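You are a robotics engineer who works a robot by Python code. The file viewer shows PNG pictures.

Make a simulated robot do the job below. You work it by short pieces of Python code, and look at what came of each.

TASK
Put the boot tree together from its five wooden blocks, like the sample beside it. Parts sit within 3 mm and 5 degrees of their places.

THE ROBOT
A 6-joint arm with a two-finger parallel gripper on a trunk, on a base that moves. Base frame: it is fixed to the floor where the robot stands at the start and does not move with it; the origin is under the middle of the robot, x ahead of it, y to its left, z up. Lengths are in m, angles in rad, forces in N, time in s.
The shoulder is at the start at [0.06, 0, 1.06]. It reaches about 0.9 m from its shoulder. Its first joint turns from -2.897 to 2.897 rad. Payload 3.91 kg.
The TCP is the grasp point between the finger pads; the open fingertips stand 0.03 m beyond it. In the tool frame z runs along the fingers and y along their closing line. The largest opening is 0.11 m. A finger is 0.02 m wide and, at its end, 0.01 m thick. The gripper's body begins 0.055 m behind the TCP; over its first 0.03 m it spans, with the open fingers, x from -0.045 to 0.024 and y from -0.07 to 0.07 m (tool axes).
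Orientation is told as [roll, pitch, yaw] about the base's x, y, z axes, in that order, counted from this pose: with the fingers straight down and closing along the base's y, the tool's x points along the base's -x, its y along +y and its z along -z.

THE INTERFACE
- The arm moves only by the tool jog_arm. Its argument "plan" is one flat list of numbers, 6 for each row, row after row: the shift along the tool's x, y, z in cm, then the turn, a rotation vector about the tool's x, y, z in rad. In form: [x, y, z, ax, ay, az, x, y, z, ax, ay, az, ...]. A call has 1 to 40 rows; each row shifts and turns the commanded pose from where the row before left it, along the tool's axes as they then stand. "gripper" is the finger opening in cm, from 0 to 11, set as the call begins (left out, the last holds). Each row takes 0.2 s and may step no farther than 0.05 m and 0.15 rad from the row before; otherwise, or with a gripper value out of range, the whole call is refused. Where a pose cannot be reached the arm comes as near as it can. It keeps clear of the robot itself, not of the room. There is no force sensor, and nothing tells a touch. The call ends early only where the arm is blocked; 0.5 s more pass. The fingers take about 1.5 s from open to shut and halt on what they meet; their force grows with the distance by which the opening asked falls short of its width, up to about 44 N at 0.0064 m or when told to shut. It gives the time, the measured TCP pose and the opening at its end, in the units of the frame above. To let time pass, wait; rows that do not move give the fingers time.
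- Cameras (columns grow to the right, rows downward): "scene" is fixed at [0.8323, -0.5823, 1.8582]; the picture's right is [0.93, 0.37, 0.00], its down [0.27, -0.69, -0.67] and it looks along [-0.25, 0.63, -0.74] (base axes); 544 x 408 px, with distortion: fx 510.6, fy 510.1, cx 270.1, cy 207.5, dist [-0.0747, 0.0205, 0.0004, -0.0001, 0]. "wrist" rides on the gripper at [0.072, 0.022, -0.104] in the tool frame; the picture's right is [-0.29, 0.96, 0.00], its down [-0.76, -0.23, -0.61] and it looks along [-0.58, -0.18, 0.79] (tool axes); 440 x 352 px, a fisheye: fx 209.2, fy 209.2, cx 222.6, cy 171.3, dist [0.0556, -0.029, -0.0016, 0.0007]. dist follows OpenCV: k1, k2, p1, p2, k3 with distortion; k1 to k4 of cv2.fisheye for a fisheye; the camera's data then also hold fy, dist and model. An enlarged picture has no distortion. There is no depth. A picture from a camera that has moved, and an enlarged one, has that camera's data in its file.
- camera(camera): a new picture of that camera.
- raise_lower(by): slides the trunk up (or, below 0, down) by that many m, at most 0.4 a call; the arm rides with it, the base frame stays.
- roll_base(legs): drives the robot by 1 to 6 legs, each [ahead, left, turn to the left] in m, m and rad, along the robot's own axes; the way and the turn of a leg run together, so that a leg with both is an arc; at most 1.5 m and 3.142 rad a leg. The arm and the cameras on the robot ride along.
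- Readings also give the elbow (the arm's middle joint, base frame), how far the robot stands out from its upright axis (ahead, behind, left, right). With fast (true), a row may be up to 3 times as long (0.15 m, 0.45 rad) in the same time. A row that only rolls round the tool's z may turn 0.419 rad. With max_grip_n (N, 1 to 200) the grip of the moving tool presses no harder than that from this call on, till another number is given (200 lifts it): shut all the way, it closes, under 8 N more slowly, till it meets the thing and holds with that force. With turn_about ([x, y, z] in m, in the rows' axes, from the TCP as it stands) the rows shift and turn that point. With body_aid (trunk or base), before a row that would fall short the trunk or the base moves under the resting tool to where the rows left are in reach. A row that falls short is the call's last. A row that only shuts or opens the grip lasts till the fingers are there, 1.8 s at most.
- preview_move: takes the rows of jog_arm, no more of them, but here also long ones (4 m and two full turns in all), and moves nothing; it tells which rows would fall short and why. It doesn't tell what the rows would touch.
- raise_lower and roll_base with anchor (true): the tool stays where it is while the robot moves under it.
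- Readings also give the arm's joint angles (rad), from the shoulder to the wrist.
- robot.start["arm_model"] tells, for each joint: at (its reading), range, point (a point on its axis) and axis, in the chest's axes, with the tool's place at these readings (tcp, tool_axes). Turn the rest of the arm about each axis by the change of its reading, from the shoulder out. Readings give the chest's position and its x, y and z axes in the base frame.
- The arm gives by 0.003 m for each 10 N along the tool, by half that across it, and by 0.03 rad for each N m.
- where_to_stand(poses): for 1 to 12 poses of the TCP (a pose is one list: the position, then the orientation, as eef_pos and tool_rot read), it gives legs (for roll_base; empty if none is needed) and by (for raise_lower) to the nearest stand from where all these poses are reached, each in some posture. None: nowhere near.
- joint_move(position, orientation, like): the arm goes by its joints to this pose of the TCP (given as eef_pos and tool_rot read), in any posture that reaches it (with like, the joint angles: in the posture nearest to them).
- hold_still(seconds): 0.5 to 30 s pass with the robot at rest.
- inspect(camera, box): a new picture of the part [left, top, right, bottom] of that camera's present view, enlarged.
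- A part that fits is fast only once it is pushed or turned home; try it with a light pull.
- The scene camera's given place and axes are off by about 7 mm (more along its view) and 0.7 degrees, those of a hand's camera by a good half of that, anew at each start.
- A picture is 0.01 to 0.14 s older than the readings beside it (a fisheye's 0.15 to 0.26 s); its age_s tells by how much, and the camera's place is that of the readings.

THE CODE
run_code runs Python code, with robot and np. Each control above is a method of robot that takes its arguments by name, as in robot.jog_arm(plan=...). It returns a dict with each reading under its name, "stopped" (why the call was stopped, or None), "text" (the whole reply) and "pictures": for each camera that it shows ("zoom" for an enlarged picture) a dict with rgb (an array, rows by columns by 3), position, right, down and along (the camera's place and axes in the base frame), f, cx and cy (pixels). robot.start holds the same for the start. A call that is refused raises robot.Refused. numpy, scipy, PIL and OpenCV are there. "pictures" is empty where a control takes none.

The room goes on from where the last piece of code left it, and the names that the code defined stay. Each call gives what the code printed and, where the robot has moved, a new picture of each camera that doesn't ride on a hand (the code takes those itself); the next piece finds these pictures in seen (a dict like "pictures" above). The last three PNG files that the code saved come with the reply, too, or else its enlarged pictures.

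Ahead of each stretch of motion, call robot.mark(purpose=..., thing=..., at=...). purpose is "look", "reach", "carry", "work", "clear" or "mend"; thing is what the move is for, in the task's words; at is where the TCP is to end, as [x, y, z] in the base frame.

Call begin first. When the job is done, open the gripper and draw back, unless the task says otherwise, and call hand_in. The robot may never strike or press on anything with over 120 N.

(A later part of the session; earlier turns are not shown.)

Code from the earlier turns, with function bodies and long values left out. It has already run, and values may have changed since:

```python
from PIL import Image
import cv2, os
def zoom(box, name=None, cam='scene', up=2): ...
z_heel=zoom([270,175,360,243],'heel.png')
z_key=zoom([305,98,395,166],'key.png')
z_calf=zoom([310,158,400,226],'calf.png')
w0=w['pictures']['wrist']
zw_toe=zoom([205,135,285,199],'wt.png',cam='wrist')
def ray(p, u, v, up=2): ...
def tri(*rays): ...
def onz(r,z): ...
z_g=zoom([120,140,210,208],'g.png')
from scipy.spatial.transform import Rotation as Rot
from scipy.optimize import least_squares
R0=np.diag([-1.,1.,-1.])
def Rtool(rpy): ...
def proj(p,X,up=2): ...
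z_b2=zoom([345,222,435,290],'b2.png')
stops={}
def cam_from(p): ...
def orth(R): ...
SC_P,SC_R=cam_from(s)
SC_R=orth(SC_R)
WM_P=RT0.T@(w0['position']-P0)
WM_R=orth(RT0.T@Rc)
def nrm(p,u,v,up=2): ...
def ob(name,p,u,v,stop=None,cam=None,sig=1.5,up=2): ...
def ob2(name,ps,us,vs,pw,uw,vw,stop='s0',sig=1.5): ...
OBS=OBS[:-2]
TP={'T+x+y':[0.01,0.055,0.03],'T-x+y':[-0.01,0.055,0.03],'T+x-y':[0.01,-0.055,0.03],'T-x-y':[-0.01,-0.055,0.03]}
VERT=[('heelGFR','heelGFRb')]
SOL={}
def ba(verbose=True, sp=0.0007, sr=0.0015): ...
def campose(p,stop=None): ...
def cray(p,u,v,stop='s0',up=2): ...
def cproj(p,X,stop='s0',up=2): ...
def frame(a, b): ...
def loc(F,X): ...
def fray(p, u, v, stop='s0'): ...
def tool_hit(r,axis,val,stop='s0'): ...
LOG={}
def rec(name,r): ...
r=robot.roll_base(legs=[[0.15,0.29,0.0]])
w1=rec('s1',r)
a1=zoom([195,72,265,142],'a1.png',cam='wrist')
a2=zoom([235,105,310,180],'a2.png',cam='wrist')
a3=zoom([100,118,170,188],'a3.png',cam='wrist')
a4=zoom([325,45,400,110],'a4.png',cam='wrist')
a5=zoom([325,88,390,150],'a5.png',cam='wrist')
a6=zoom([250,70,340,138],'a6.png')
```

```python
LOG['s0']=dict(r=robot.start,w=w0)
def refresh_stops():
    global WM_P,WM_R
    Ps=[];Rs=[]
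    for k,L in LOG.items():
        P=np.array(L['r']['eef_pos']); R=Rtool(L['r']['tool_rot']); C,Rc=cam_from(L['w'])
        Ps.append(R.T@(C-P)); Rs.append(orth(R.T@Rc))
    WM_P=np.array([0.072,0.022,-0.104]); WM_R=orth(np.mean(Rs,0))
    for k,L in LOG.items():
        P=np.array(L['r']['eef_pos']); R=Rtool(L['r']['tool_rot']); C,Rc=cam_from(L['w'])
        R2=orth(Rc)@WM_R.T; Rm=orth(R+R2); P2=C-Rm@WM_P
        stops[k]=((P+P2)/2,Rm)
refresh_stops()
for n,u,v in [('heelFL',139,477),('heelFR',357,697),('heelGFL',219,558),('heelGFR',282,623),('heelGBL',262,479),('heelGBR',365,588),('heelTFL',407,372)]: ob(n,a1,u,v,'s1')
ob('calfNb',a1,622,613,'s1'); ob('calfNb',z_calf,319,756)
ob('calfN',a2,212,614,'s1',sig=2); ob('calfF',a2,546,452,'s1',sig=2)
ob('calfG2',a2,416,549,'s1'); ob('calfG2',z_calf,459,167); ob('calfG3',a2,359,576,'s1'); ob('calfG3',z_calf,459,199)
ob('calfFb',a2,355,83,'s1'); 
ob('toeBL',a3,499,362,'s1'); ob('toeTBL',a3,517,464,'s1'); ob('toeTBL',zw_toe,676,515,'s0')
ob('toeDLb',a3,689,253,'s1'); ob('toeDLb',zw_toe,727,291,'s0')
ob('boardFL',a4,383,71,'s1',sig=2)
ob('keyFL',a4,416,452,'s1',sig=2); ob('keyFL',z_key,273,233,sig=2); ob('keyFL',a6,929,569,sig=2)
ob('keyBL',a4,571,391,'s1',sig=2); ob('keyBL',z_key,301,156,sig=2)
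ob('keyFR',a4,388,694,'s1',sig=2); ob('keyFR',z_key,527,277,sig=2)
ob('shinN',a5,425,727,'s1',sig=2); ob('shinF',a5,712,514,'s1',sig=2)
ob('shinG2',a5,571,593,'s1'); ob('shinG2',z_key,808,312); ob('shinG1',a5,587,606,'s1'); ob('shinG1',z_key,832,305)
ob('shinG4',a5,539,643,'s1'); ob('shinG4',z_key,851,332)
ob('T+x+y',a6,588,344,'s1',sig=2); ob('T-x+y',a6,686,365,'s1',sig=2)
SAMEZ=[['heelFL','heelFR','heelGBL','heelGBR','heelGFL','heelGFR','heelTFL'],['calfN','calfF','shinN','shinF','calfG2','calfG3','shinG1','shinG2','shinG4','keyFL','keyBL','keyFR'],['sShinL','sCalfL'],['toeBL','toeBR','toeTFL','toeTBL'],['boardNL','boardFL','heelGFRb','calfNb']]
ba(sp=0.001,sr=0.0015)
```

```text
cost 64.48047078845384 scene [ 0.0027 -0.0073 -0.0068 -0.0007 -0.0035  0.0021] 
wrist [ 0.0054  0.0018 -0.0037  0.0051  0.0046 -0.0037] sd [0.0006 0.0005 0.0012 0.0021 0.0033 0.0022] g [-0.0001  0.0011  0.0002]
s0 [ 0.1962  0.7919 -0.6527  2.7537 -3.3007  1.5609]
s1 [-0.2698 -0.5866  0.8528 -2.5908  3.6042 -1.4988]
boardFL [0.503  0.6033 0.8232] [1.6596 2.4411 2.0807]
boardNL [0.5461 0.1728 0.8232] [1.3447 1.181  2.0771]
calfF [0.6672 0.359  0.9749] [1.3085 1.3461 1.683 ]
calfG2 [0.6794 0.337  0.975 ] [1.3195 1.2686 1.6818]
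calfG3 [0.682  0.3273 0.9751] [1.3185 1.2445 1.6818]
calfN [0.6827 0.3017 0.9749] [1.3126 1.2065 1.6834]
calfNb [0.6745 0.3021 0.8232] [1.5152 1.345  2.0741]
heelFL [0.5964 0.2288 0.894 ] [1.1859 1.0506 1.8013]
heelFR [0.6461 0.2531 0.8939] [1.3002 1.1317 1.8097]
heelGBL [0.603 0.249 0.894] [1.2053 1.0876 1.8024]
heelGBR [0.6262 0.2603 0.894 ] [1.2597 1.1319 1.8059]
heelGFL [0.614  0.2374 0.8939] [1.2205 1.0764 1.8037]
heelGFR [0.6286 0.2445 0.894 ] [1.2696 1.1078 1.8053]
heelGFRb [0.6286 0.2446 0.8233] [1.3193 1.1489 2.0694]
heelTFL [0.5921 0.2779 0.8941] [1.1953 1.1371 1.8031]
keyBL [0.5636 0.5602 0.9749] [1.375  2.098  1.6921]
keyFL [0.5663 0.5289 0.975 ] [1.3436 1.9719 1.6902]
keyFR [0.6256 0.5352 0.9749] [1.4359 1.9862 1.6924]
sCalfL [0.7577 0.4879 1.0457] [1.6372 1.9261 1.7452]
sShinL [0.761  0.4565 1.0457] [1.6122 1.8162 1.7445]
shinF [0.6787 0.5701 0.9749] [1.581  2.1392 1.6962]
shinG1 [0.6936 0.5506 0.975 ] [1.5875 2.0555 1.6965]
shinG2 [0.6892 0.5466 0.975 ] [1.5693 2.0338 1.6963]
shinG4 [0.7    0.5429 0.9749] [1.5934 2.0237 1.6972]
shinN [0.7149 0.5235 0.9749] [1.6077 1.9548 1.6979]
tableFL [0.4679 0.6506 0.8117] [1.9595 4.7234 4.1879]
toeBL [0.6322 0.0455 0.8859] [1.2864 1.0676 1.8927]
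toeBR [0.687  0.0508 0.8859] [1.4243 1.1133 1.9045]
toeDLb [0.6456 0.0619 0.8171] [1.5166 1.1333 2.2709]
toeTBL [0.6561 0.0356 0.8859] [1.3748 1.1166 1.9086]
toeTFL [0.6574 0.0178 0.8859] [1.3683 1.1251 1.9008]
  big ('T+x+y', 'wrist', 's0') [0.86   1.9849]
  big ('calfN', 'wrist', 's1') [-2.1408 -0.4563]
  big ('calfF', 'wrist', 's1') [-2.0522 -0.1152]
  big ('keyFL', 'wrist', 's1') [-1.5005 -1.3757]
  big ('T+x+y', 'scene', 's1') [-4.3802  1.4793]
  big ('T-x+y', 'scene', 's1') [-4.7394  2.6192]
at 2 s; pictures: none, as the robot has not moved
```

```python
DIST=[]  # (a,b,axis or None,value,sigma)
def ba(verbose=True, sp=0.001, sr=0.0015, sb=(0.005,0.005,0.005), sf=1e-5, show=None, SP={}):
    names=sorted({o[0] for o in OBS if o[0] not in TP})
    names=[n for n in names if sum(o[0]==n for o in OBS)>=2]
    st=list(stops); tpn=list(TP)
    N0=12+6*len(st)
    def unpack(x):
        sc=(SC_P+x[0:3], Rot.from_rotvec(x[3:6]).as_matrix()@SC_R)
        wm=(WM_P+x[6:9], Rot.from_rotvec(x[9:12]).as_matrix()@WM_R)
        g=x[-8:-5]; b=x[-5:-2]; f=x[-2:]
        i=12; T={}
        for k in st:
            P,R=stops[k]
            if k=='s0':
                Rb=Rot.from_rotvec([0,0,b[2]]).as_matrix(); P=Rb@P+np.array([b[0],b[1],0]); R=Rb@R
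            T[k]=(P+x[i:i+3],Rot.from_rotvec(x[i+3:i+6]).as_matrix()@R); i+=6
        pts={}
        for n in names: pts[n]=x[i:i+3]; i+=3
        tp={n:np.array(TP[n])+np.array([np.sign(TP[n][0])*g[0],np.sign(TP[n][1])*g[1],g[2]]) for n in tpn}
        return sc,wm,T,pts,tp,g,b,f
    use=[o for o in OBS if o[0] in names or o[0] in TP]
    def res(x):
        sc,wm,T,pts,tp,g,b,f=unpack(x)
        r=[]
        for n,cam,k,xn,yn,sg in use:
            X=pts[n] if n in pts else T[k][0]+T[k][1]@tp[n]
            if cam=='scene': C,R=sc; ff=1+f[0]
            else: C=T[k][0]+T[k][1]@wm[0]; R=T[k][1]@wm[1]; ff=1
            d=R.T@(X-C); xx=d[0]/d[2]; yy=d[1]/d[2]
            if cam=='wrist':
                rr=np.hypot(xx,yy); ff=np.tan(np.arctan(rr)*(1+f[1]))/rr
            r+= [(ff*xx-xn)/sg,(ff*yy-yn)/sg]
        r+=list(x[0:3]/0.006)+list(x[3:6]/0.01)+list(x[6:9]/0.003)+list(x[9:12]/0.006)
        for j,k in enumerate(st):
            a_,b_=SP.get(k,(sp,sr))
            r+=list(x[12+6*j:15+6*j]/a_)+list(x[15+6*j:18+6*j]/b_)
        r+=list(g/np.array([0.0005,0.0007,0.001]))+list(b/np.array(sb))+list(f/sf)
        for grp in SAMEZ:
            zz=np.array([pts[n][2] for n in grp if n in pts]); 
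            if len(zz)>1: r+=list((zz-zz.mean())/0.0002)
        for a,b_ in VERT:
            if a in pts and b_ in pts: r+=list((pts[a]-pts[b_])[:2]/0.0003)
        return np.array(r)
    x0=[0.]*N0
    for n in names:
        rs=[]
        for nn,cam,k,xn,yn,sg in use:
            if nn==n:
                if cam=='scene': C,R=SC_P,SC_R
                else: C=stops[k][0]+stops[k][1]@WM_P; R=stops[k][1]@WM_R
                d=R@np.array([xn,yn,1]); rs.append((C,d/np.linalg.norm(d)))
        x0+=list(tri(*rs)[0])
    x0+=[0]*8
    o=least_squares(res,np.array(x0),x_scale=0.001,max_nfev=15)
    o=least_squares(res,o.x,loss='soft_l1',f_scale=2,x_scale=0.001,max_nfev=25)
    sc,wm,T,pts,tp,g,b,f=unpack(o.x)
    cov=np.linalg.inv(o.jac.T@o.jac); sd=np.sqrt(np.diag(cov))
    SOL.update(sc=sc,wm=wm,T=T,pts=pts,f=f)
    print('cost',o.cost,'scene',o.x[:6],'\nwrist',o.x[6:12],'sd',sd[6:12],'\ng',g,'base',b,'f',f,sd[-2:])
    for j,k in enumerate(st): print(k,o.x[12+6*j:18+6*j]*1000)
    i=N0
    for n in names:
        if verbose and (show is None or n in show): print(n,pts[n],sd[i:i+3]*1000)
        i+=3
    r=o.fun
    for j,u in enumerate(use):
        if np.hypot(r[2*j],r[2*j+1])>2: print('  big',u[:3],r[2*j:2*j+2])
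sh=['heelFL','heelFR','heelGFRb','calfN','toeBL','toeBR']
ba(show=sh,sf=0.01)
ba(show=sh)
```

```text
cost 60.81629680243465 scene [ 0.0011  0.0003 -0.013  -0.001  -0.004   0.0032] 
wrist [ 0.0054  0.0016 -0.0041  0.0037  0.0053 -0.0039] sd [0.0008 0.0005 0.0014 0.0024 0.0033 0.0024] 
g [-0.0001  0.001   0.0001] base [0.0016 0.0003 0.0036] f [-0.0049  0.0021] [0.0071 0.0022]
s0 [ 0.0628  0.0134 -0.5132  2.6967 -2.6868  0.2945]
s1 [-0.0944 -0.0227  0.7995 -2.7912  2.9511 -0.4738]
calfN [0.6826 0.3025 0.9754] [1.69   1.2135 2.1152]
heelFL [0.5967 0.2298 0.8946] [1.4171 1.1899 2.6225]
heelFR [0.6462 0.2541 0.8945] [1.6086 1.1971 2.6277]
heelGFRb [0.6288 0.2456 0.824 ] [1.5923 1.2375 3.2506]
toeBL [0.6325 0.0472 0.8865] [1.6333 2.0785 2.6608]
toeBR [0.6872 0.0525 0.8865] [1.8706 2.0643 2.6664]
  big ('T+x+y', 'wrist', 's0') [0.8032 1.942 ]
  big ('calfN', 'wrist', 's1') [-2.0956 -0.4726]
  big ('calfF', 'wrist', 's1') [-2.0626 -0.1309]
  big ('keyFL', 'wrist', 's1') [-1.528  -1.3578]
  big ('T+x+y', 'scene', 's1') [-4.5221  1.1119]
  big ('T-x+y', 'scene', 's1') [-4.7897  2.2535]
cost 62.2369418522275 scene [ 0.0018 -0.001  -0.0111 -0.0007 -0.0035  0.0029] 
wrist [ 0.0049  0.0017 -0.003   0.0053  0.0044 -0.003 ] sd [0.0007 0.0005 0.0012 0.0022 0.0032 0.0023] 
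g [-0.0001  0.0007  0.0001] base [0.0017 0.0017 0.003 ] f [-0.  0.] [0. 0.]
s0 [ 0.0656  0.0679 -0.5749  2.7539 -3.0746  0.2011]
s1 [-0.1141 -0.0404  0.8455 -2.553   3.2924 -0.3645]
calfN [0.6821 0.3022 0.9762] [1.442  1.1897 1.8355]
heelFL [0.5964 0.2297 0.8959] [1.3687 1.1588 2.0733]
heelFR [0.6458 0.2539 0.8957] [1.4547 1.1803 2.0804]
heelGFRb [0.6284 0.2454 0.8257] [1.4774 1.2138 2.4438]
toeBL [0.6321 0.0475 0.8878] [1.5547 1.6035 2.1486]
toeBR [0.6866 0.0529 0.8879] [1.682  1.6059 2.1587]
  big ('calfN', 'wrist', 's1') [-2.0928 -0.4695]
  big ('calfF', 'wrist', 's1') [-2.0374 -0.1309]
  big ('keyFL', 'wrist', 's1') [-1.4818 -1.3724]
  big ('T+x+y', 'scene', 's1') [-4.6905  1.458 ]
  big ('T-x+y', 'scene', 's1') [-5.0454  2.5736]
at 2 s; pictures: none, as the robot has not moved
```

```python
b1=zoom([195,72,265,142],None,cam='wrist'); b6=zoom([250,70,340,138])
def shift(a,b):
    return cv2.phaseCorrelate(cv2.cvtColor(a,cv2.COLOR_RGB2GRAY).astype(np.float32),cv2.cvtColor(b,cv2.COLOR_RGB2GRAY).astype(np.float32))
print(shift(a1['rgb'],b1['rgb']), shift(a6['rgb'][:370,160:360],b6['rgb'][:370,160:360]))
print(a1['position'],b1['position'],a1['age_s'],b1['age_s'])
def overlay(p,segs,name,stop,up=2,pts=None,col=(0,255,0),crop=None):
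    im=cv2.resize(p['rgb'],None,fx=up,fy=up,interpolation=cv2.INTER_CUBIC).copy()
    for a,b in segs:
        A=cproj(p,a,stop,up); B=cproj(p,b,stop,up)
        cv2.line(im,tuple(int(v*16) for v in A),tuple(int(v*16) for v in B),col,1,cv2.LINE_AA,4)
    if crop: im=im[crop[1]:crop[3],crop[0]:crop[2]]
    Image.fromarray(im).save(name)
def padsegs(stop,gap=0.11):
    P,R=SOL['T'][stop]; S=[]
    for sy in (1,-1):
        c=[P+R@np.array([x,sy*gap/2,z]) for x,z in ((0.01,-0.03),(0.01,0.03),(-0.01,0.03),(-0.01,-0.03))]
        S+=[(c[i],c[i+1]) for i in range(3)]
    return S
overlay(b6,padsegs('s1'),'o1.png','s1',up=4,crop=(600,200,1600,1550))
overlay(z_g,padsegs('s0'),'o2.png','s0',up=4,crop=(500,150,1800,1600))
```

```text
((-0.00398994869129865, -0.006258832248363433), 1.0132707293475116) ((0.0019197139819198128, 0.49259842017943356), 0.98747308787028)
[0.4765 0.3071 1.2868] [0.4765 0.3071 1.2868] 0.192 0.192
at 2 s; pictures: o1.png, o2.png
```

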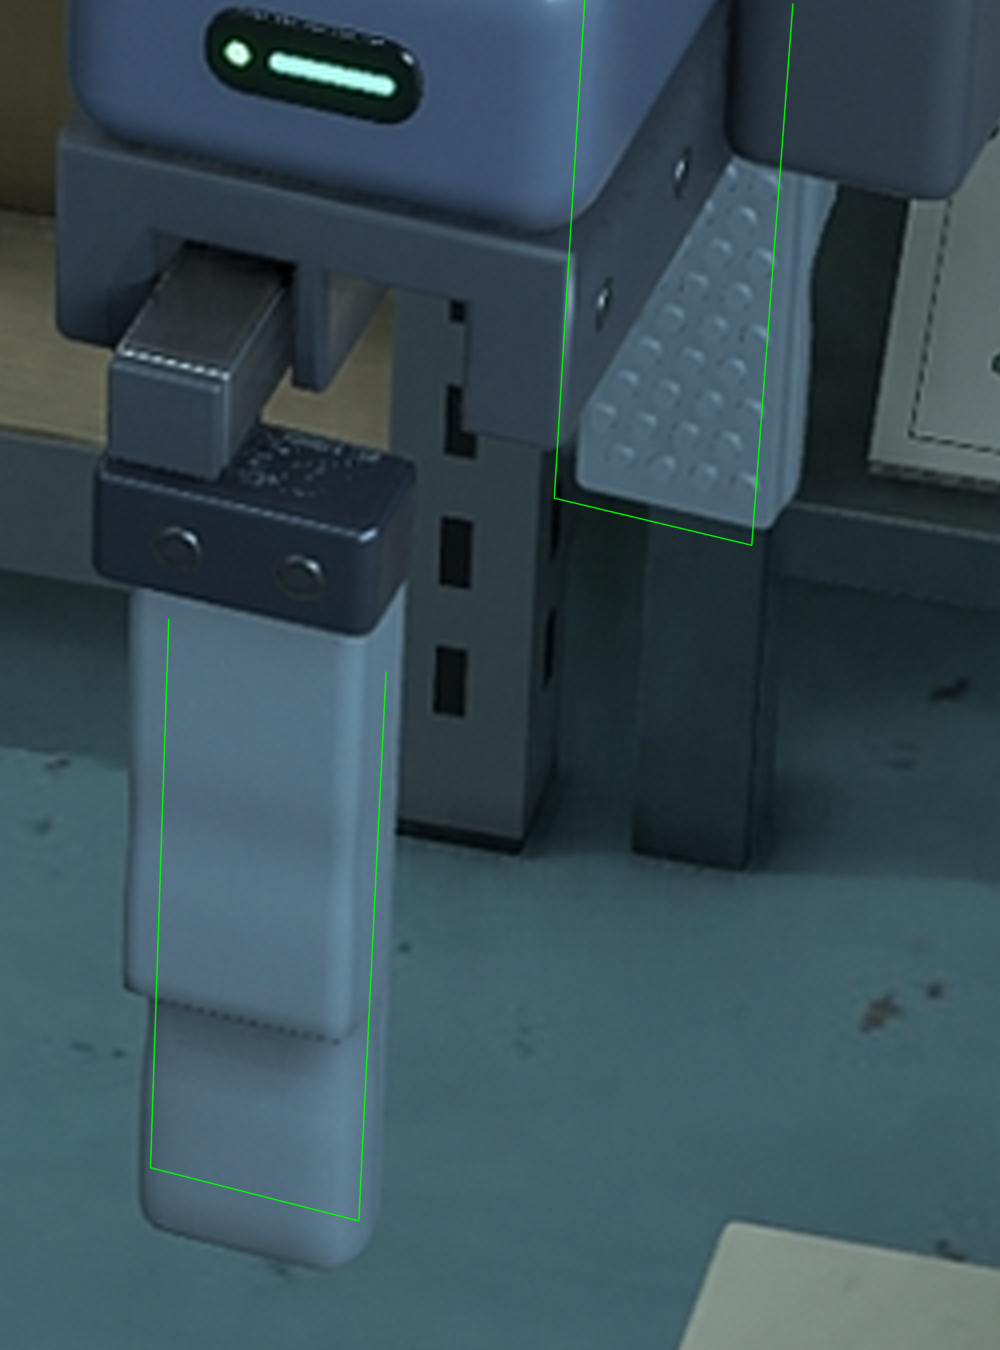

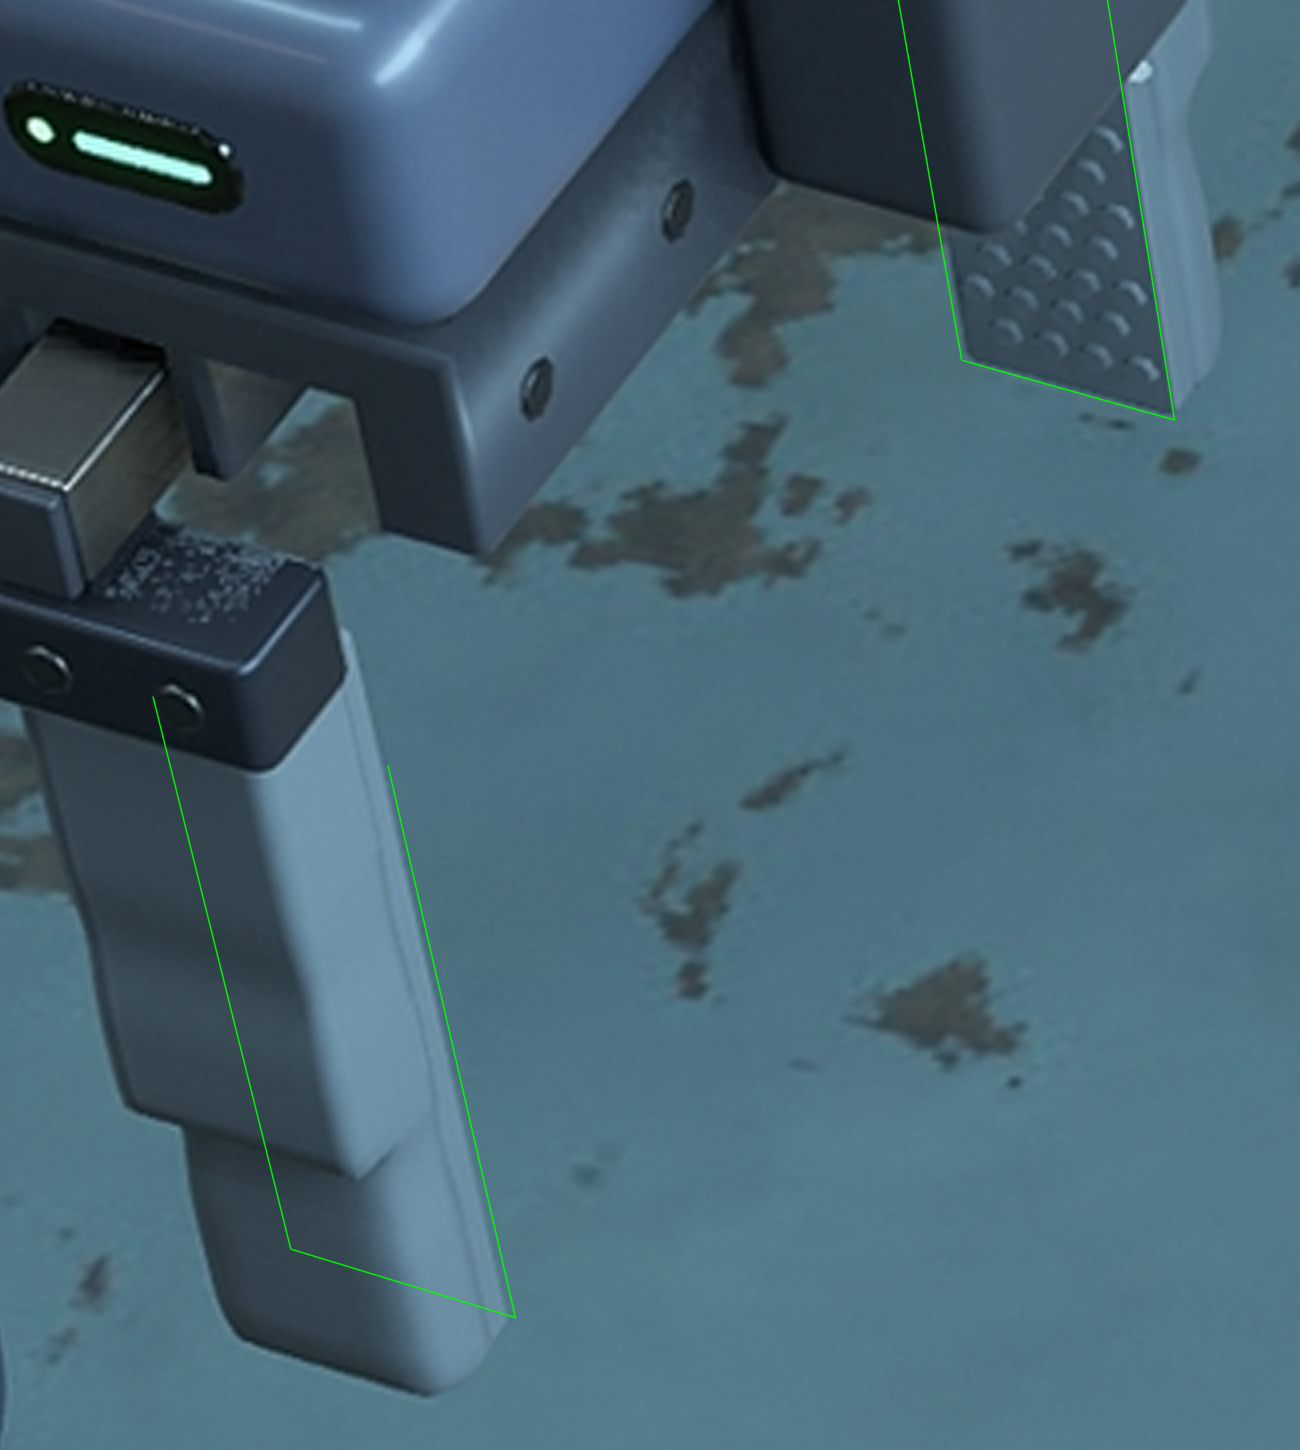

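```python
stops['s1w']=stops['s1']
OBS=[(o[0],o[1],'s1w' if (o[1]=='wrist' and o[2]=='s1') else o[2])+o[3:] for o in OBS]
SPX={'s1w':(0.003,0.006)}
ba(show=sh,SP=SPX)
pt=SOL['pts']
def Ryaw(y): return Rtool([0,0,y])
def ease(t): t=np.clip(t,0,1); return t*t*(3-2*t)
CMD=[stops['s1'][0].copy(), Ryaw(0.002)]
def rows_from(poses,start=None):
    P,R=start or CMD; rows=[]
    for Q,S in poses:
        d=R.T@(Q-P)*100; a=Rot.from_matrix(R.T@S).as_rotvec()
        assert np.linalg.norm(d)<4.99 and np.linalg.norm(a)<0.1499,(d,a)
        rows+=list(d)+list(a); P,R=Q,S
    return [float(v) for v in rows]
def go(poses,name=None,**kw):
    rows=rows_from(poses)
    r=robot.jog_arm(plan=rows,**kw)
    CMD[0],CMD[1]=poses[-1][0].copy(),poses[-1][1].copy()
    print('t',r['t'],'cmd',CMD[0],'err mm',(np.array(r['eef_pos'])-CMD[0])*1000,'rot err',Rot.from_matrix(Rtool(r['tool_rot'])@CMD[1].T).as_rotvec()*1000,'stopped',r['stopped'])
    if name: rec(name,r); refresh_stops()
    return r
def slerp(Ra,Rb,t): return Rot.from_rotvec(Rot.from_matrix(Rb@Ra.T).as_rotvec()*t).as_matrix()@Ra
def trap(t,a=0.25):
    t=np.clip(t,0,1); v=1/(1-a)
    return v*t*t/(2*a) if t<a else (1-v*(1-t)**2/(2*a) if t>1-a else v*(t-a/2))
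def line(Q,S,n,wxy=(0,1),wz=(0,1),wr=(0,1),start=None):
    P,R=start or CMD; out=[]
    for i in range(1,n+1):
        t=i/n; f=lambda w: trap((t-w[0])/(w[1]-w[0]))
        X=P+(Q-P)*np.array([f(wxy),f(wxy),f(wz)])
        out.append((X,slerp(R,S,f(wr))))
    return out
FH=frame(pt['heelFL'],pt['heelFR']); yawH=np.arctan2(FH[1][1],FH[1][0])+np.pi/2
G=FH[0]+FH[2]*0.028; print(G,yawH)
pre=np.array([G[0],G[1],0.965])
poses=line(pre,Ryaw(yawH),19,wxy=(0,0.85))
print(robot.preview_move(plan=rows_from(poses))['text'])
robot.mark(purpose='reach',thing='heel block',at=[float(v) for v in pre])
r=go(poses,'s2',gripper=8.0)
print(r['text'])
Image.fromarray(LOG['s2']['w']['rgb']).resize((880,704),Image.BICUBIC).save('w.png')
```

```text
cost 25.422012471901873 scene [ 0.0006 -0.0016 -0.0116 -0.0016 -0.0013  0.0012] 
wrist [ 0.0052  0.0017 -0.0026  0.0039  0.     -0.0011] sd [0.0007 0.0005 0.0013 0.002  0.0031 0.0023] 
g [-0.0002  0.0006  0.    ] base [0.0004 0.0015 0.0008] f [ 0. -0.] [0. 0.]
s0 [ 0.0159  0.0604 -0.2142  0.0762 -0.0941  0.0196]
s1 [ 0.2568  0.402   0.4384  0.0806 -0.0553 -0.0004]
s1w [-2.8733 -4.6808  0.147  -1.0247 -0.9118 -0.654 ]
calfN [0.6808 0.2982 0.9778] [1.3713 2.0628 2.117 ]
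heelFL [0.5953 0.2263 0.898 ] [1.3814 1.8936 2.3683]
heelFR [0.6446 0.2502 0.8978] [1.4245 1.9551 2.376 ]
heelGFRb [0.6272 0.2416 0.8282] [1.4655 1.9538 2.7517]
toeBL [0.6305 0.045  0.8895] [1.6504 2.0048 2.4038]
toeBR [0.6849 0.0501 0.8895] [1.7352 2.0421 2.4154]
[0.6077 0.2634 0.8979] 2.0222620879352986
every row is in reach
t 6.8 cmd [0.6077 0.2634 0.965 ] err mm [-0.7075 -1.9148  1.4   ] rot err [0.9221 2.6739 3.7399] stopped None
s2 None P [0.607  0.2615 0.9664] rot [0.002, -0.002, 2.026] gap 0.0799 q [0.068, 0.492, 0.0, 1.712, 0.002, 0.941, -2.089]
 cam in tool [ 0.0721  0.0221 -0.104 ] [-0.0015 -0.0003  0.0002]
t: 6.8
eef_pos: [0.607, 0.2615, 0.9664]
tool_rot: [0.002, -0.002, 2.026]
finger_gap: 0.0799
joint angles: [0.068, 0.492, 0.0, 1.712, 0.002, 0.941, -2.089]
elbow: [0.3555, 0.2765, 1.3953]
joints allow a turn about the tool's z of: [5.061, -0.873]
trunk travel left (down, up): [-0.5, 0.09]
robot x, y, heading: [0.1539, 0.2862, 0.003]
stands out: [0.519, 0.296, 0.296, 0.296]
chest position: [0.1508, 0.2856, 1.0592]
chest axes: [[1.0, 0.0035, -0.0006], [-0.0035, 1.0, -0.0004], [0.0006, 0.0004, 1.0]]
at 7 s; pictures: scene, w.png
```

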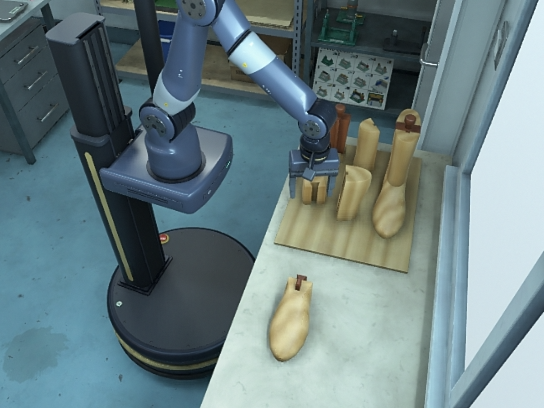

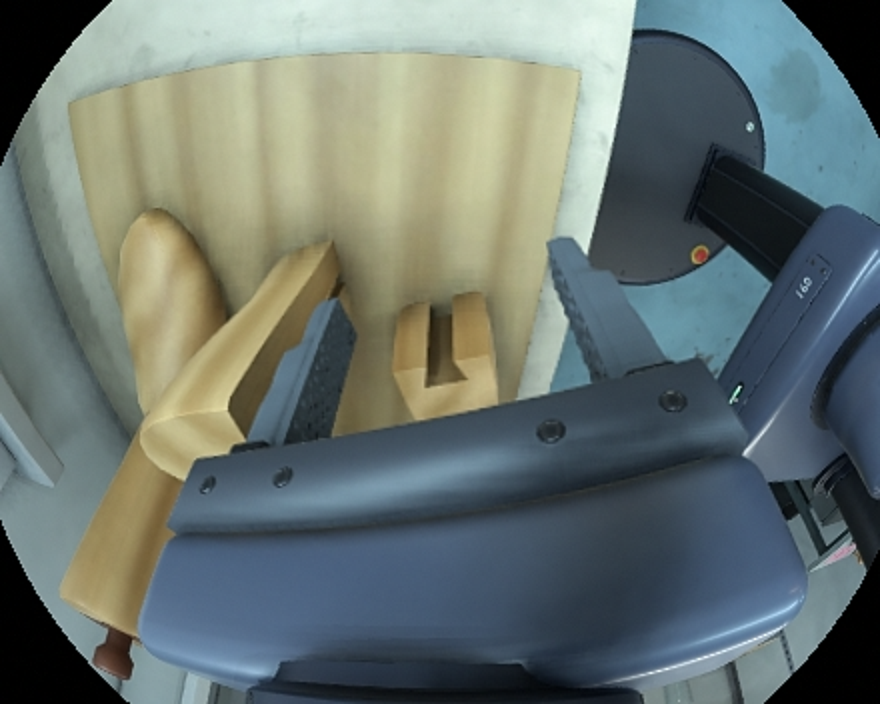

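```python
c1=zoom([187,140,260,213],'c1.png',cam='wrist')
c2=zoom([275,150,365,218],'c2.png')
c3=zoom([100,112,200,222],'c3.png',cam='wrist')
c4=zoom([255,10,328,83],None,cam='wrist'); c5=zoom([15,25,75,85],None,cam='wrist'); c6=zoom([255,105,328,178],None,cam='wrist')
```

```text
at 7 s; pictures: c1.png, c2.png, c3.png
```

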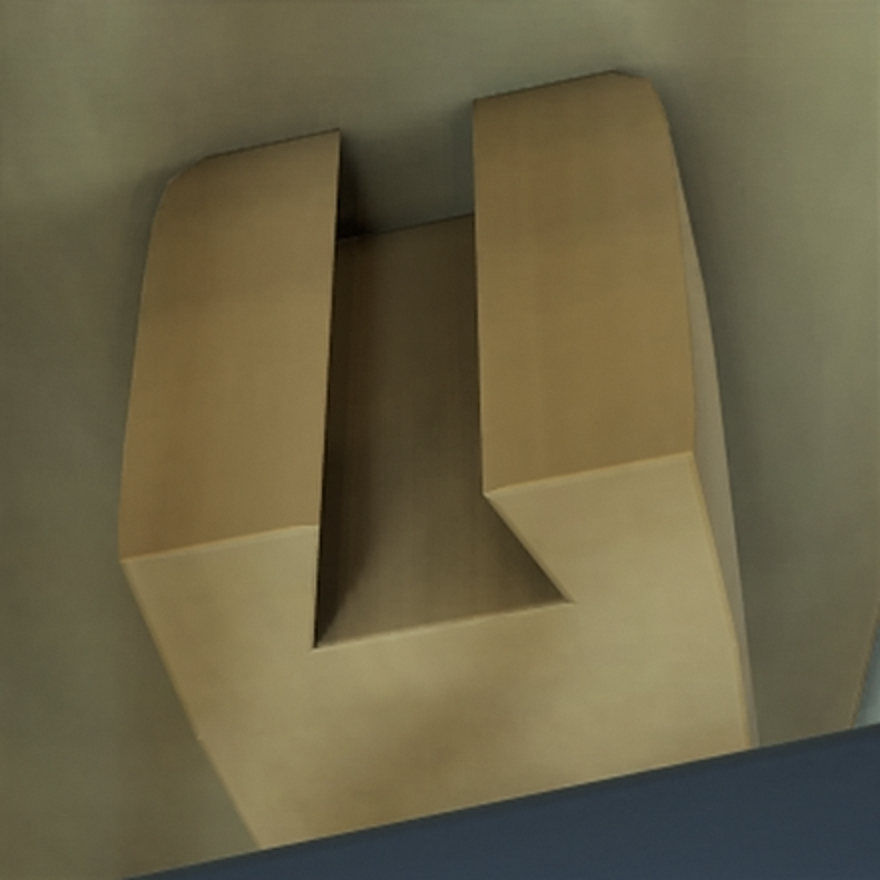

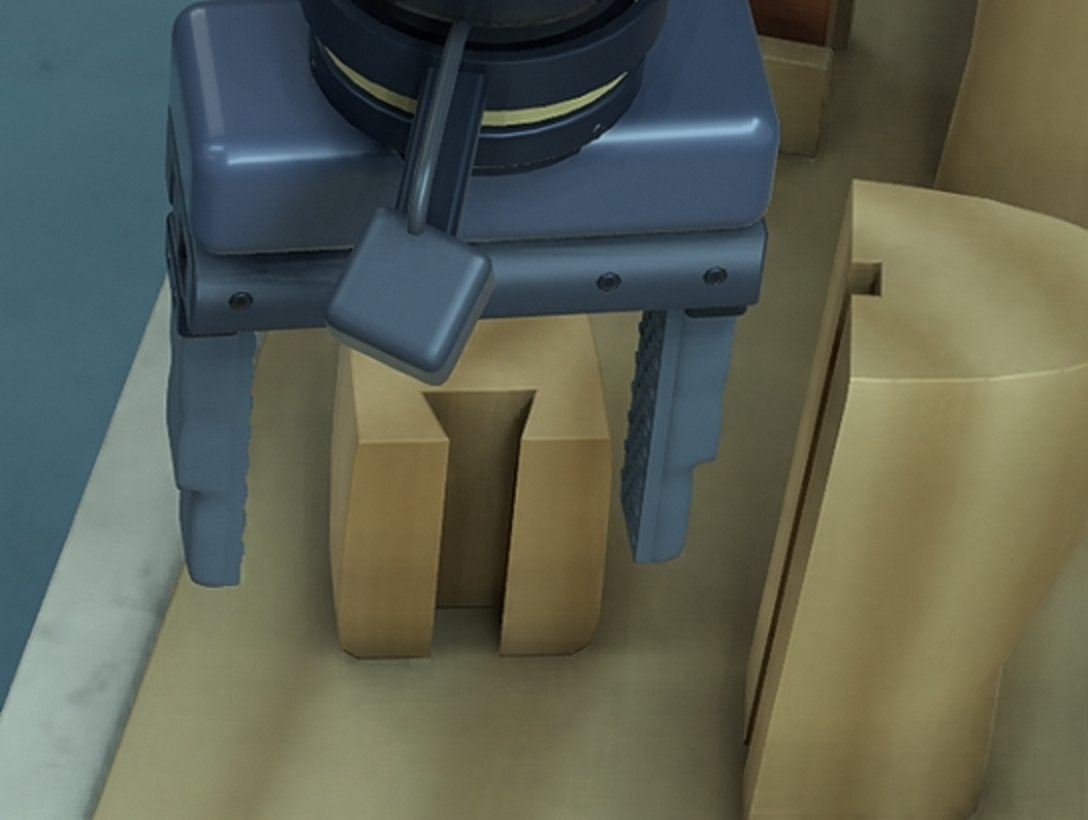

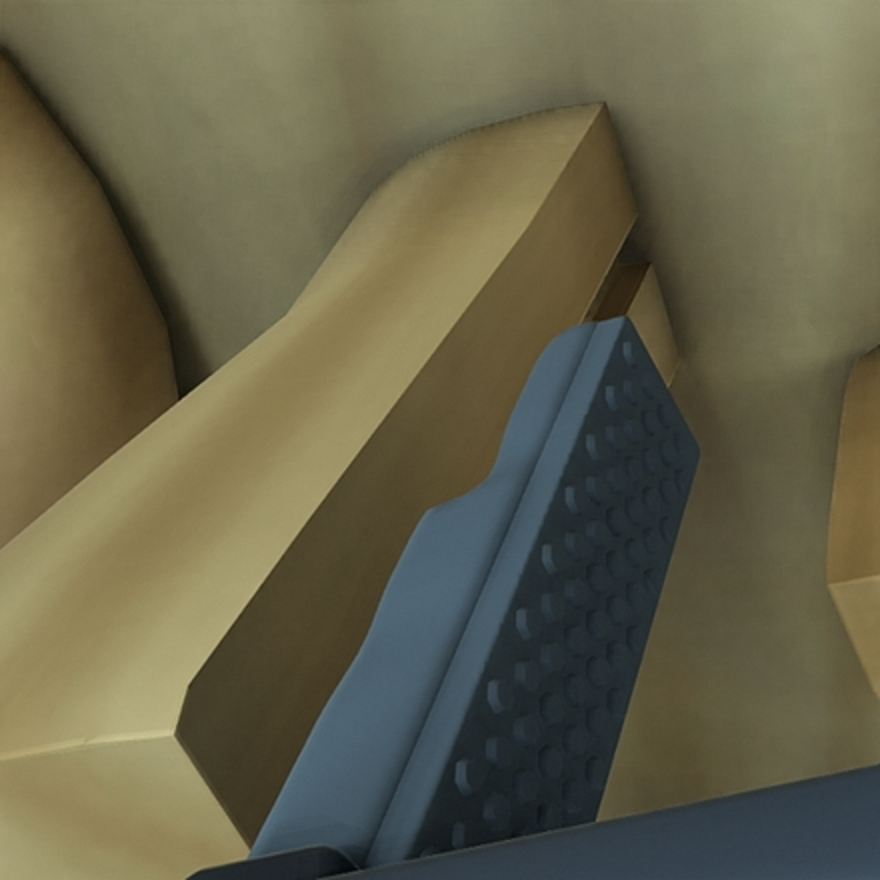

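```python
def save(p,name,up=2):
    Image.fromarray(cv2.resize(p['rgb'],None,fx=up,fy=up,interpolation=cv2.INTER_CUBIC)).save(name)
save(c4,'c4.png'); save(c5,'c5.png'); save(c6,'c6.png')
```

```text
at 7 s; pictures: c4.png, c5.png, c6.png
```

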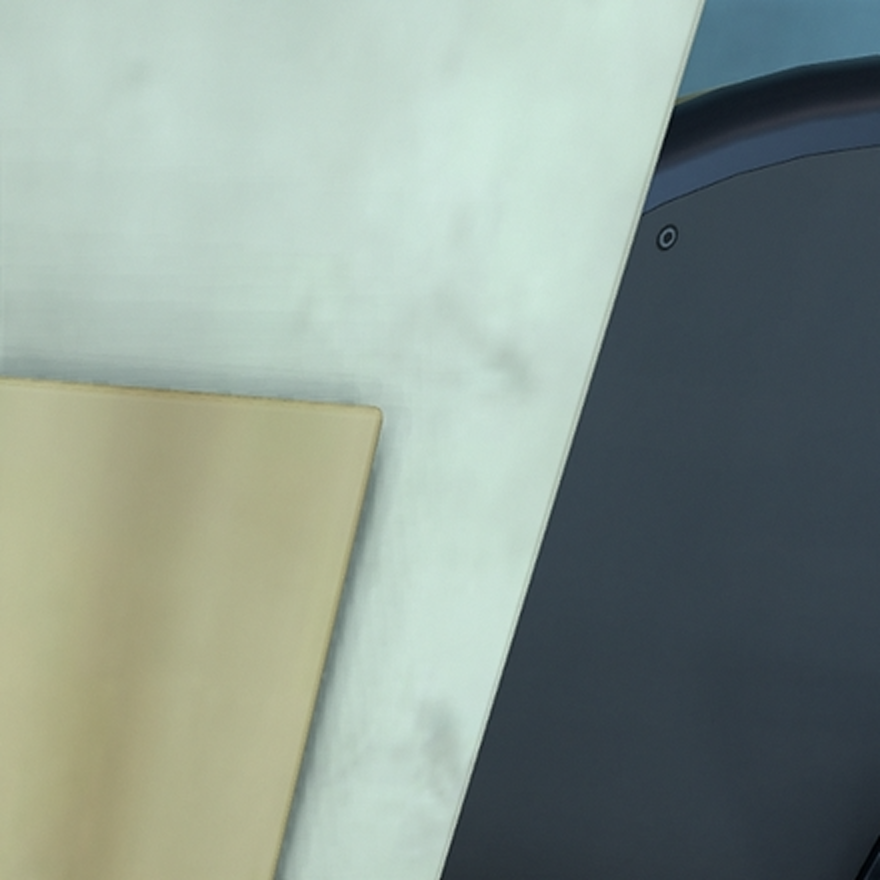

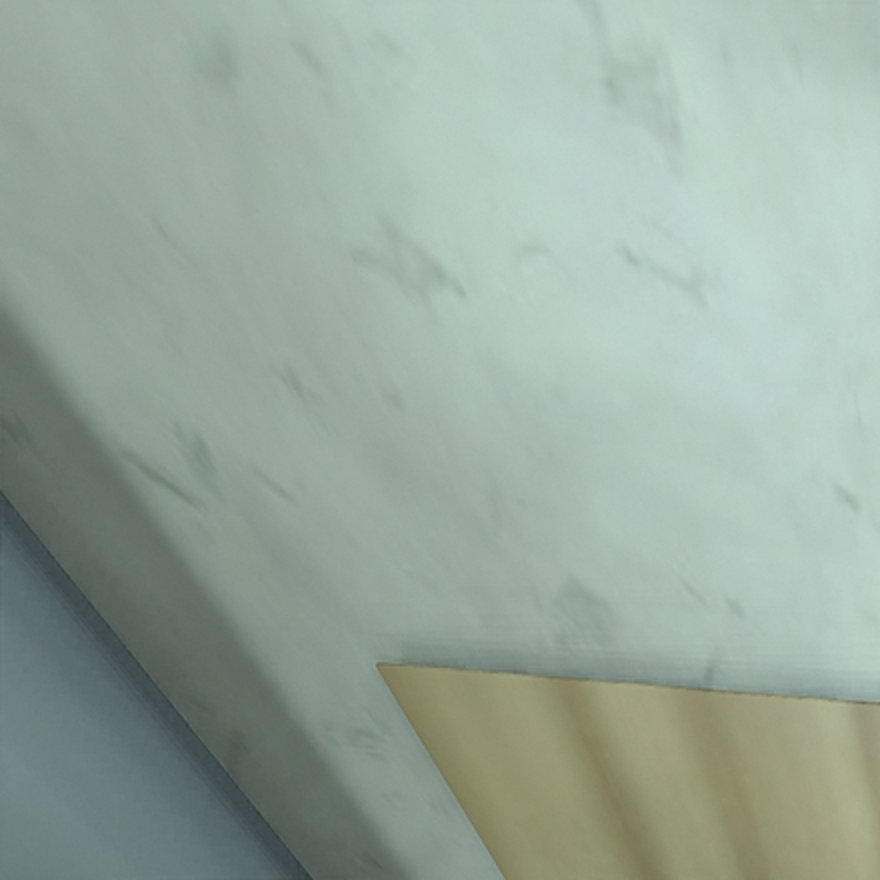

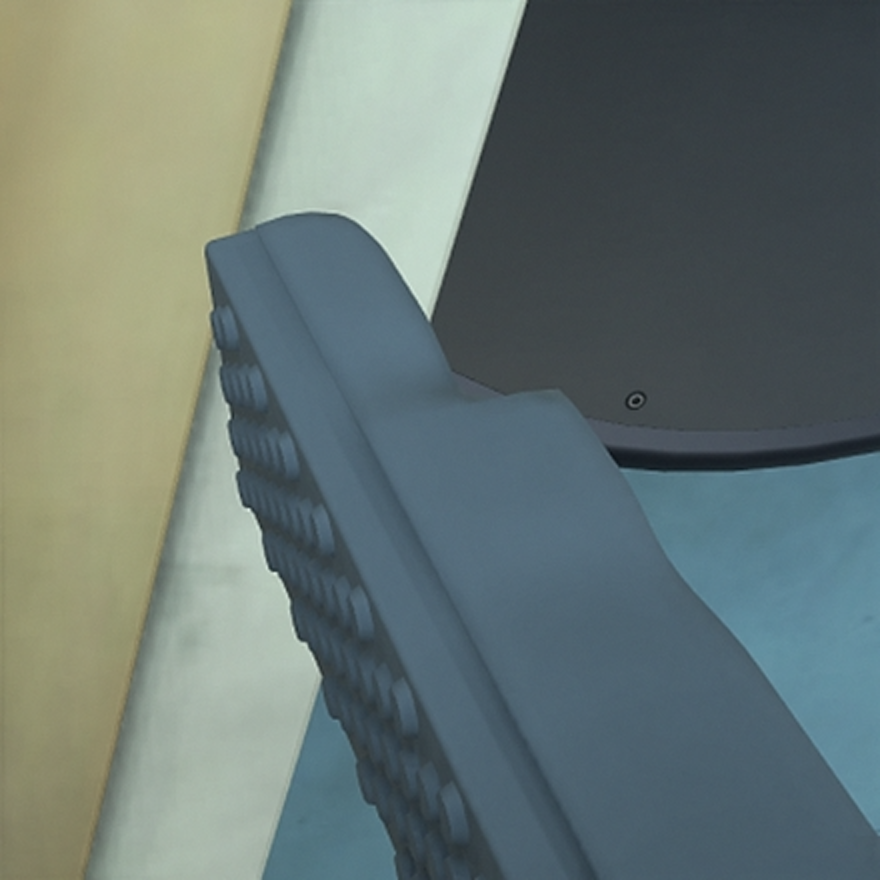

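```python
for n,u,v in [('heelFR',122,561),('heelFL',692,452),('heelGFR',318,526),('heelGFL',484,493),('heelGBR',313,650),('heelGBL',574,601),('heelGFRb',339,128),('heelGFLb',473,100)]: ob(n,c1,u,v,'s2',sig=2)
for n,u,v in [('heelFR',609,438),('heelFL',358,442),('heelGFRb',499,656),('heelGFLb',431,658),('heelGBL',423,392),('heelGBR',536,391)]: ob(n,c2,u,v)
ob('heelGFLb',z_heel,448,682)
ob('calfNb',c3,605,101,'s2'); ob('calfN',c3,175,736,'s2',sig=4)
ob('boardNL',c4,381,409,'s2',sig=4); ob('boardNR',c5,377,663,'s2',sig=2); ob('boardNR',z_b2,754,597,sig=3)
TP.update({'U+x+y':[0.01,0.04,0.03],'U+x-y':[0.01,-0.04,0.03],'U-x-y':[-0.01,-0.04,0.03]})
ob('U+x-y',c3,626,315,'s2',sig=3); ob('U-x-y',c3,701,451,'s2',sig=3); ob('U+x+y',c6,204,243,'s2',sig=3)
ob('U+x+y',c2,239,585,'s2',sig=2); ob('U+x-y',c2,637,563,'s2',sig=2)
SAMEZ[4]+=['boardNR','heelGFLb']; VERT.append(('heelGFL','heelGFLb'))
stops['s1w']=stops['s1']
ba(SP=SPX)
pt=SOL['pts']
FH=frame(pt['heelFL'],pt['heelFR']); yawH=np.arctan2(FH[1][1],FH[1][0])+np.pi/2
P,R=SOL['T']['s2']; print('tcp in heel frame',loc(FH,P),'yaw',yawH,Rot.from_matrix(R@R0).as_euler('xyz'), P)
```

```text
cost 6359.245743290684 scene [-0.0488  0.1518 -0.0136 -0.0926  0.0275 -0.0552] 
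wrist [-0.0045  0.0073  0.0116  0.049   0.0153  0.0188] sd [0.0012 0.001  0.0022 0.0055 0.0067 0.0036] 
g [-0.001  -0.0038  0.0009] base [-0.0107  0.1107 -0.0769] f [0. 0.] [0. 0.]
s0 [-0.3602  1.7805  1.6192 -6.5906 -4.5081 -9.0497]
s1 [ 8.4252 11.3181  8.8824  0.6684 -0.1446 -0.4722]
s1w [-14.6723  36.6976 -29.8102 -32.4424 -71.6597 -95.9334]
s2 [ -2.3131 -32.0653 -13.1468 -14.2677  -0.6427  23.4207]
boardFL [0.5354 0.5577 0.8574] [ 7.3945 16.9339  6.2345]
boardNL [0.5376 0.1851 0.8573] [ 7.118  17.1529  6.2348]
boardNR [0.8399 0.1842 0.8574] [ 4.0549 18.3896  6.2338]
calfF [0.6527 0.3641 0.9753] [ 3.3936 15.8663  4.1181]
calfG2 [0.6625 0.3434 0.9753] [ 3.1002 15.8708  4.1229]
calfG3 [0.6644 0.3346 0.9752] [ 2.9795 15.8658  4.1238]
calfN [0.6639 0.3131 0.9753] [ 2.6941 15.8353  4.1259]
calfNb [0.6576 0.2905 0.857 ] [ 3.6897 16.0939  6.2387]
heelFL [0.5811 0.2548 0.9169] [ 2.1448 15.5347  4.8896]
heelFR [0.6223 0.2725 0.919 ] [ 2.1482 15.6419  4.8886]
heelGBL [0.5866 0.2716 0.9167] [ 2.1187 15.5491  4.9028]
heelGBR [0.6058 0.279  0.9179] [ 2.1517 15.6001  4.8764]
heelGFL [0.5948 0.2618 0.9179] [ 1.9862 15.5604  4.8691]
heelGFLb [0.596  0.2671 0.8575] [ 2.0441 15.6139  6.2352]
heelGFR [0.6065 0.2667 0.9182] [ 2.0382 15.5916  4.8735]
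heelGFRb [0.6077 0.2709 0.8576] [ 2.0485 15.657   6.2292]
heelTFL [0.5775 0.2934 0.9177] [ 2.3211 15.5726  4.8686]
keyBL [0.5759 0.5343 0.9753] [ 6.5568 16.3931  4.1265]
keyFL [0.5732 0.5098 0.9753] [ 6.0212 16.2254  4.123 ]
keyFR [0.6268 0.511  0.9751] [ 6.0362 16.3389  4.1231]
sCalfL [0.7443 0.4679 1.0384] [ 5.5954 16.6051  3.6187]
sShinL [0.7456 0.4421 1.0385] [ 5.1532 16.513   3.6176]
shinF [0.6759 0.5355 0.975 ] [ 6.5838 16.6493  4.1278]
shinG1 [0.6877 0.5192 0.9748] [ 6.304  16.6006  4.135 ]
shinG2 [0.6836 0.5164 0.9748] [ 6.2336 16.5661  4.1323]
shinG4 [0.693  0.5127 0.9748] [ 6.1918 16.588   4.1358]
shinN [0.7055 0.4961 0.975 ] [ 5.9131 16.564   4.1288]
tableFL [0.4889 0.6011 0.8317] [ 8.2377 18.5159  9.2607]
toeBL [0.5989 0.0843 0.9055] [ 3.6069 15.6786  4.9889]
toeBR [0.6503 0.0852 0.9054] [ 3.6577 15.8357  5.0184]
toeDLb [0.6131 0.0956 0.8471] [ 3.6469 15.7014  5.9606]
toeTBL [0.6199 0.0732 0.9057] [ 3.8554 15.7959  5.0074]
toeTFL [0.6208 0.0583 0.9056] [ 4.08   15.7844  5.0024]
  big ('heelFL', 'scene', None) [ 17.3577 -34.0607]
  big ('heelFL', 'wrist', 's0') [8.5692 4.2154]
  big ('heelFR', 'scene', None) [ -3.3245 -45.519 ]
  big ('heelFR', 'wrist', 's0') [16.4645  0.1727]
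  big ('heelGBL', 'scene', None) [  9.24   -34.5446]
  big ('heelGBL', 'wrist', 's0') [10.3492  1.4112]
  big ('heelGBR', 'scene', None) [  1.1552 -38.5552]
  big ('heelGBR', 'wrist', 's0') [12.2192 -0.2021]
  big ('heelGFL', 'scene', None) [  6.9915 -41.1939]
  big ('heelGFL', 'wrist', 's0') [13.6155  0.9668]
  big ('heelGFR', 'scene', None) [ -0.1171 -42.8516]
  big ('heelGFR', 'wrist', 's0') [15.4869 -1.1098]
  big ('heelTFL', 'scene', None) [  3.1319 -27.2987]
  big ('heelTFL', 'wrist', 's0') [0.2781 2.5239]
  big ('heelGFRb', 'scene', None) [ 19.7652 -71.4211]
  big ('heelGFRb', 'wrist', 's0') [30.5369 -1.9322]
  big ('calfN', 'scene', None) [1.4002 4.9036]
  big ('calfN', 'wrist', 's0') [ -6.0864 -10.5355]
  big ('calfF', 'wrist', 's0') [ -4.8225 -12.4167]
  big ('shinN', 'scene', None) [-0.5068 -3.9086]
  big ('shinN', 'wrist', 's0') [-5.7049 -1.9541]
  big ('shinF', 'scene', None) [-1.2435 -1.9739]
  big ('shinF', 'wrist', 's0') [-9.9606 -0.8918]
  big ('toeBL', 'wrist', 's0') [-6.9775 -1.0167]
  big ('boardNL', 'scene', None) [10.7592  9.6237]
  big ('boardNL', 'wrist', 's0') [-27.6037  27.1159]
  big ('boardFL', 'scene', None) [23.6878 -8.8713]
  big ('boardFL', 'wrist', 's0') [-6.4788  8.4431]
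  big ('tableFL', 'wrist', 's0') [-11.1282  -2.6466]
  big ('T-x+y', 'wrist', 's0') [ 2.1512 -0.0806]
  big ('T+x-y', 'wrist', 's0') [-4.0416 -0.0364]
  big ('T-x-y', 'scene', 's0') [-0.2354  6.8126]
  big ('heelFL', 'wrist', 's1w') [-1.7056  7.8302]
  big ('heelFR', 'wrist', 's1w') [ 1.2175 -4.0734]
  big ('heelGFR', 'wrist', 's1w') [ 0.1997 -6.1617]
  big ('heelGBL', 'wrist', 's1w') [-3.5965  1.1367]
  big ('heelGBR', 'wrist', 's1w') [-6.4891 -4.9326]
  big ('heelTFL', 'wrist', 's1w') [-24.9289  -1.2039]
  big ('calfNb', 'wrist', 's1w') [-48.9897  23.4948]
  big ('calfNb', 'scene', None) [12.2217 -0.0871]
  big ('calfN', 'wrist', 's1w') [2.9703 0.7535]
  big ('calfG2', 'scene', None) [-0.4315  3.9146]
  big ('calfG3', 'scene', None) [-0.8292  6.3292]
  big ('toeBL', 'wrist', 's1w') [1.8176 1.9086]
  big ('toeTBL', 'wrist', 's1w') [ 6.2577 -0.0781]
  big ('toeTBL', 'wrist', 's0') [-5.8322 -0.9504]
  big ('toeDLb', 'wrist', 's1w') [ 0.051  -4.1655]
  big ('toeDLb', 'wrist', 's0') [-0.1125  8.3964]
  big ('boardFL', 'wrist', 's1w') [-4.9695 -2.7447]
  big ('keyFL', 'wrist', 's1w') [ -0.5849 -11.3411]
  big ('keyBL', 'wrist', 's1w') [-0.3267 -2.9593]
  big ('keyBL', 'scene', None) [7.5517 2.9275]
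  big ('shinN', 'wrist', 's1w') [0.1112 2.3341]
  big ('shinF', 'wrist', 's1w') [0.8361 2.668 ]
  big ('shinG2', 'scene', None) [-1.08   -2.4712]
  big ('shinG1', 'wrist', 's1w') [-0.0591  2.6509]
  big ('shinG1', 'scene', None) [-1.748  -1.5156]
  big ('shinG4', 'wrist', 's1w') [-0.2411  2.5761]
  big ('shinG4', 'scene', None) [-1.517  -2.2576]
  big ('heelFR', 'wrist', 's2') [-29.4328  -2.731 ]
  big ('heelFL', 'wrist', 's2') [ 7.5311 -9.482 ]
  big ('heelGFR', 'wrist', 's2') [-8.1479 -2.6538]
  big ('heelGBR', 'wrist', 's2') [-11.7599  -0.3933]
  big ('heelGFRb', 'wrist', 's2') [ 1.3856 -7.0015]
  big ('heelGFLb', 'wrist', 's2') [ 3.0771 -0.9221]
  big ('heelFR', 'scene', None) [-25.7231 169.5485]
  big ('heelFL', 'scene', None) [-14.1758 187.647 ]
  big ('heelGFRb', 'scene', None) [ -5.8986 144.1603]
  big ('heelGFLb', 'scene', None) [ -1.8643 144.5045]
  big ('heelGBL', 'scene', None) [-23.0042 181.2137]
  big ('heelGBR', 'scene', None) [-27.1796 173.88  ]
  big ('heelGFLb', 'scene', None) [ 27.0802 -72.4081]
  big ('calfNb', 'wrist', 's2') [ 12.9587 180.7562]
  big ('calfN', 'wrist', 's2') [ 20.0801 113.6201]
  big ('boardNL', 'wrist', 's2') [ 18.9505 112.8586]
  big ('boardNR', 'wrist', 's2') [-0.3736 22.0179]
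  big ('boardNR', 'scene', None) [-0.4264 17.9555]
  big ('U-x-y', 'wrist', 's2') [1.9041 0.8018]
  big ('U+x+y', 'wrist', 's2') [-8.2825  3.5965]
  big ('U+x+y', 'scene', 's2') [ -0.4091 160.9026]
  big ('U+x-y', 'scene', 's2') [ -8.4508 141.2326]
tcp in heel frame [-10.8179 -32.6763  35.2751] yaw 1.9764920581975405 [0.0083 0.0109 2.0494] [0.6046 0.2293 0.9533]
at 7 s; pictures: none, as the robot has not moved
```

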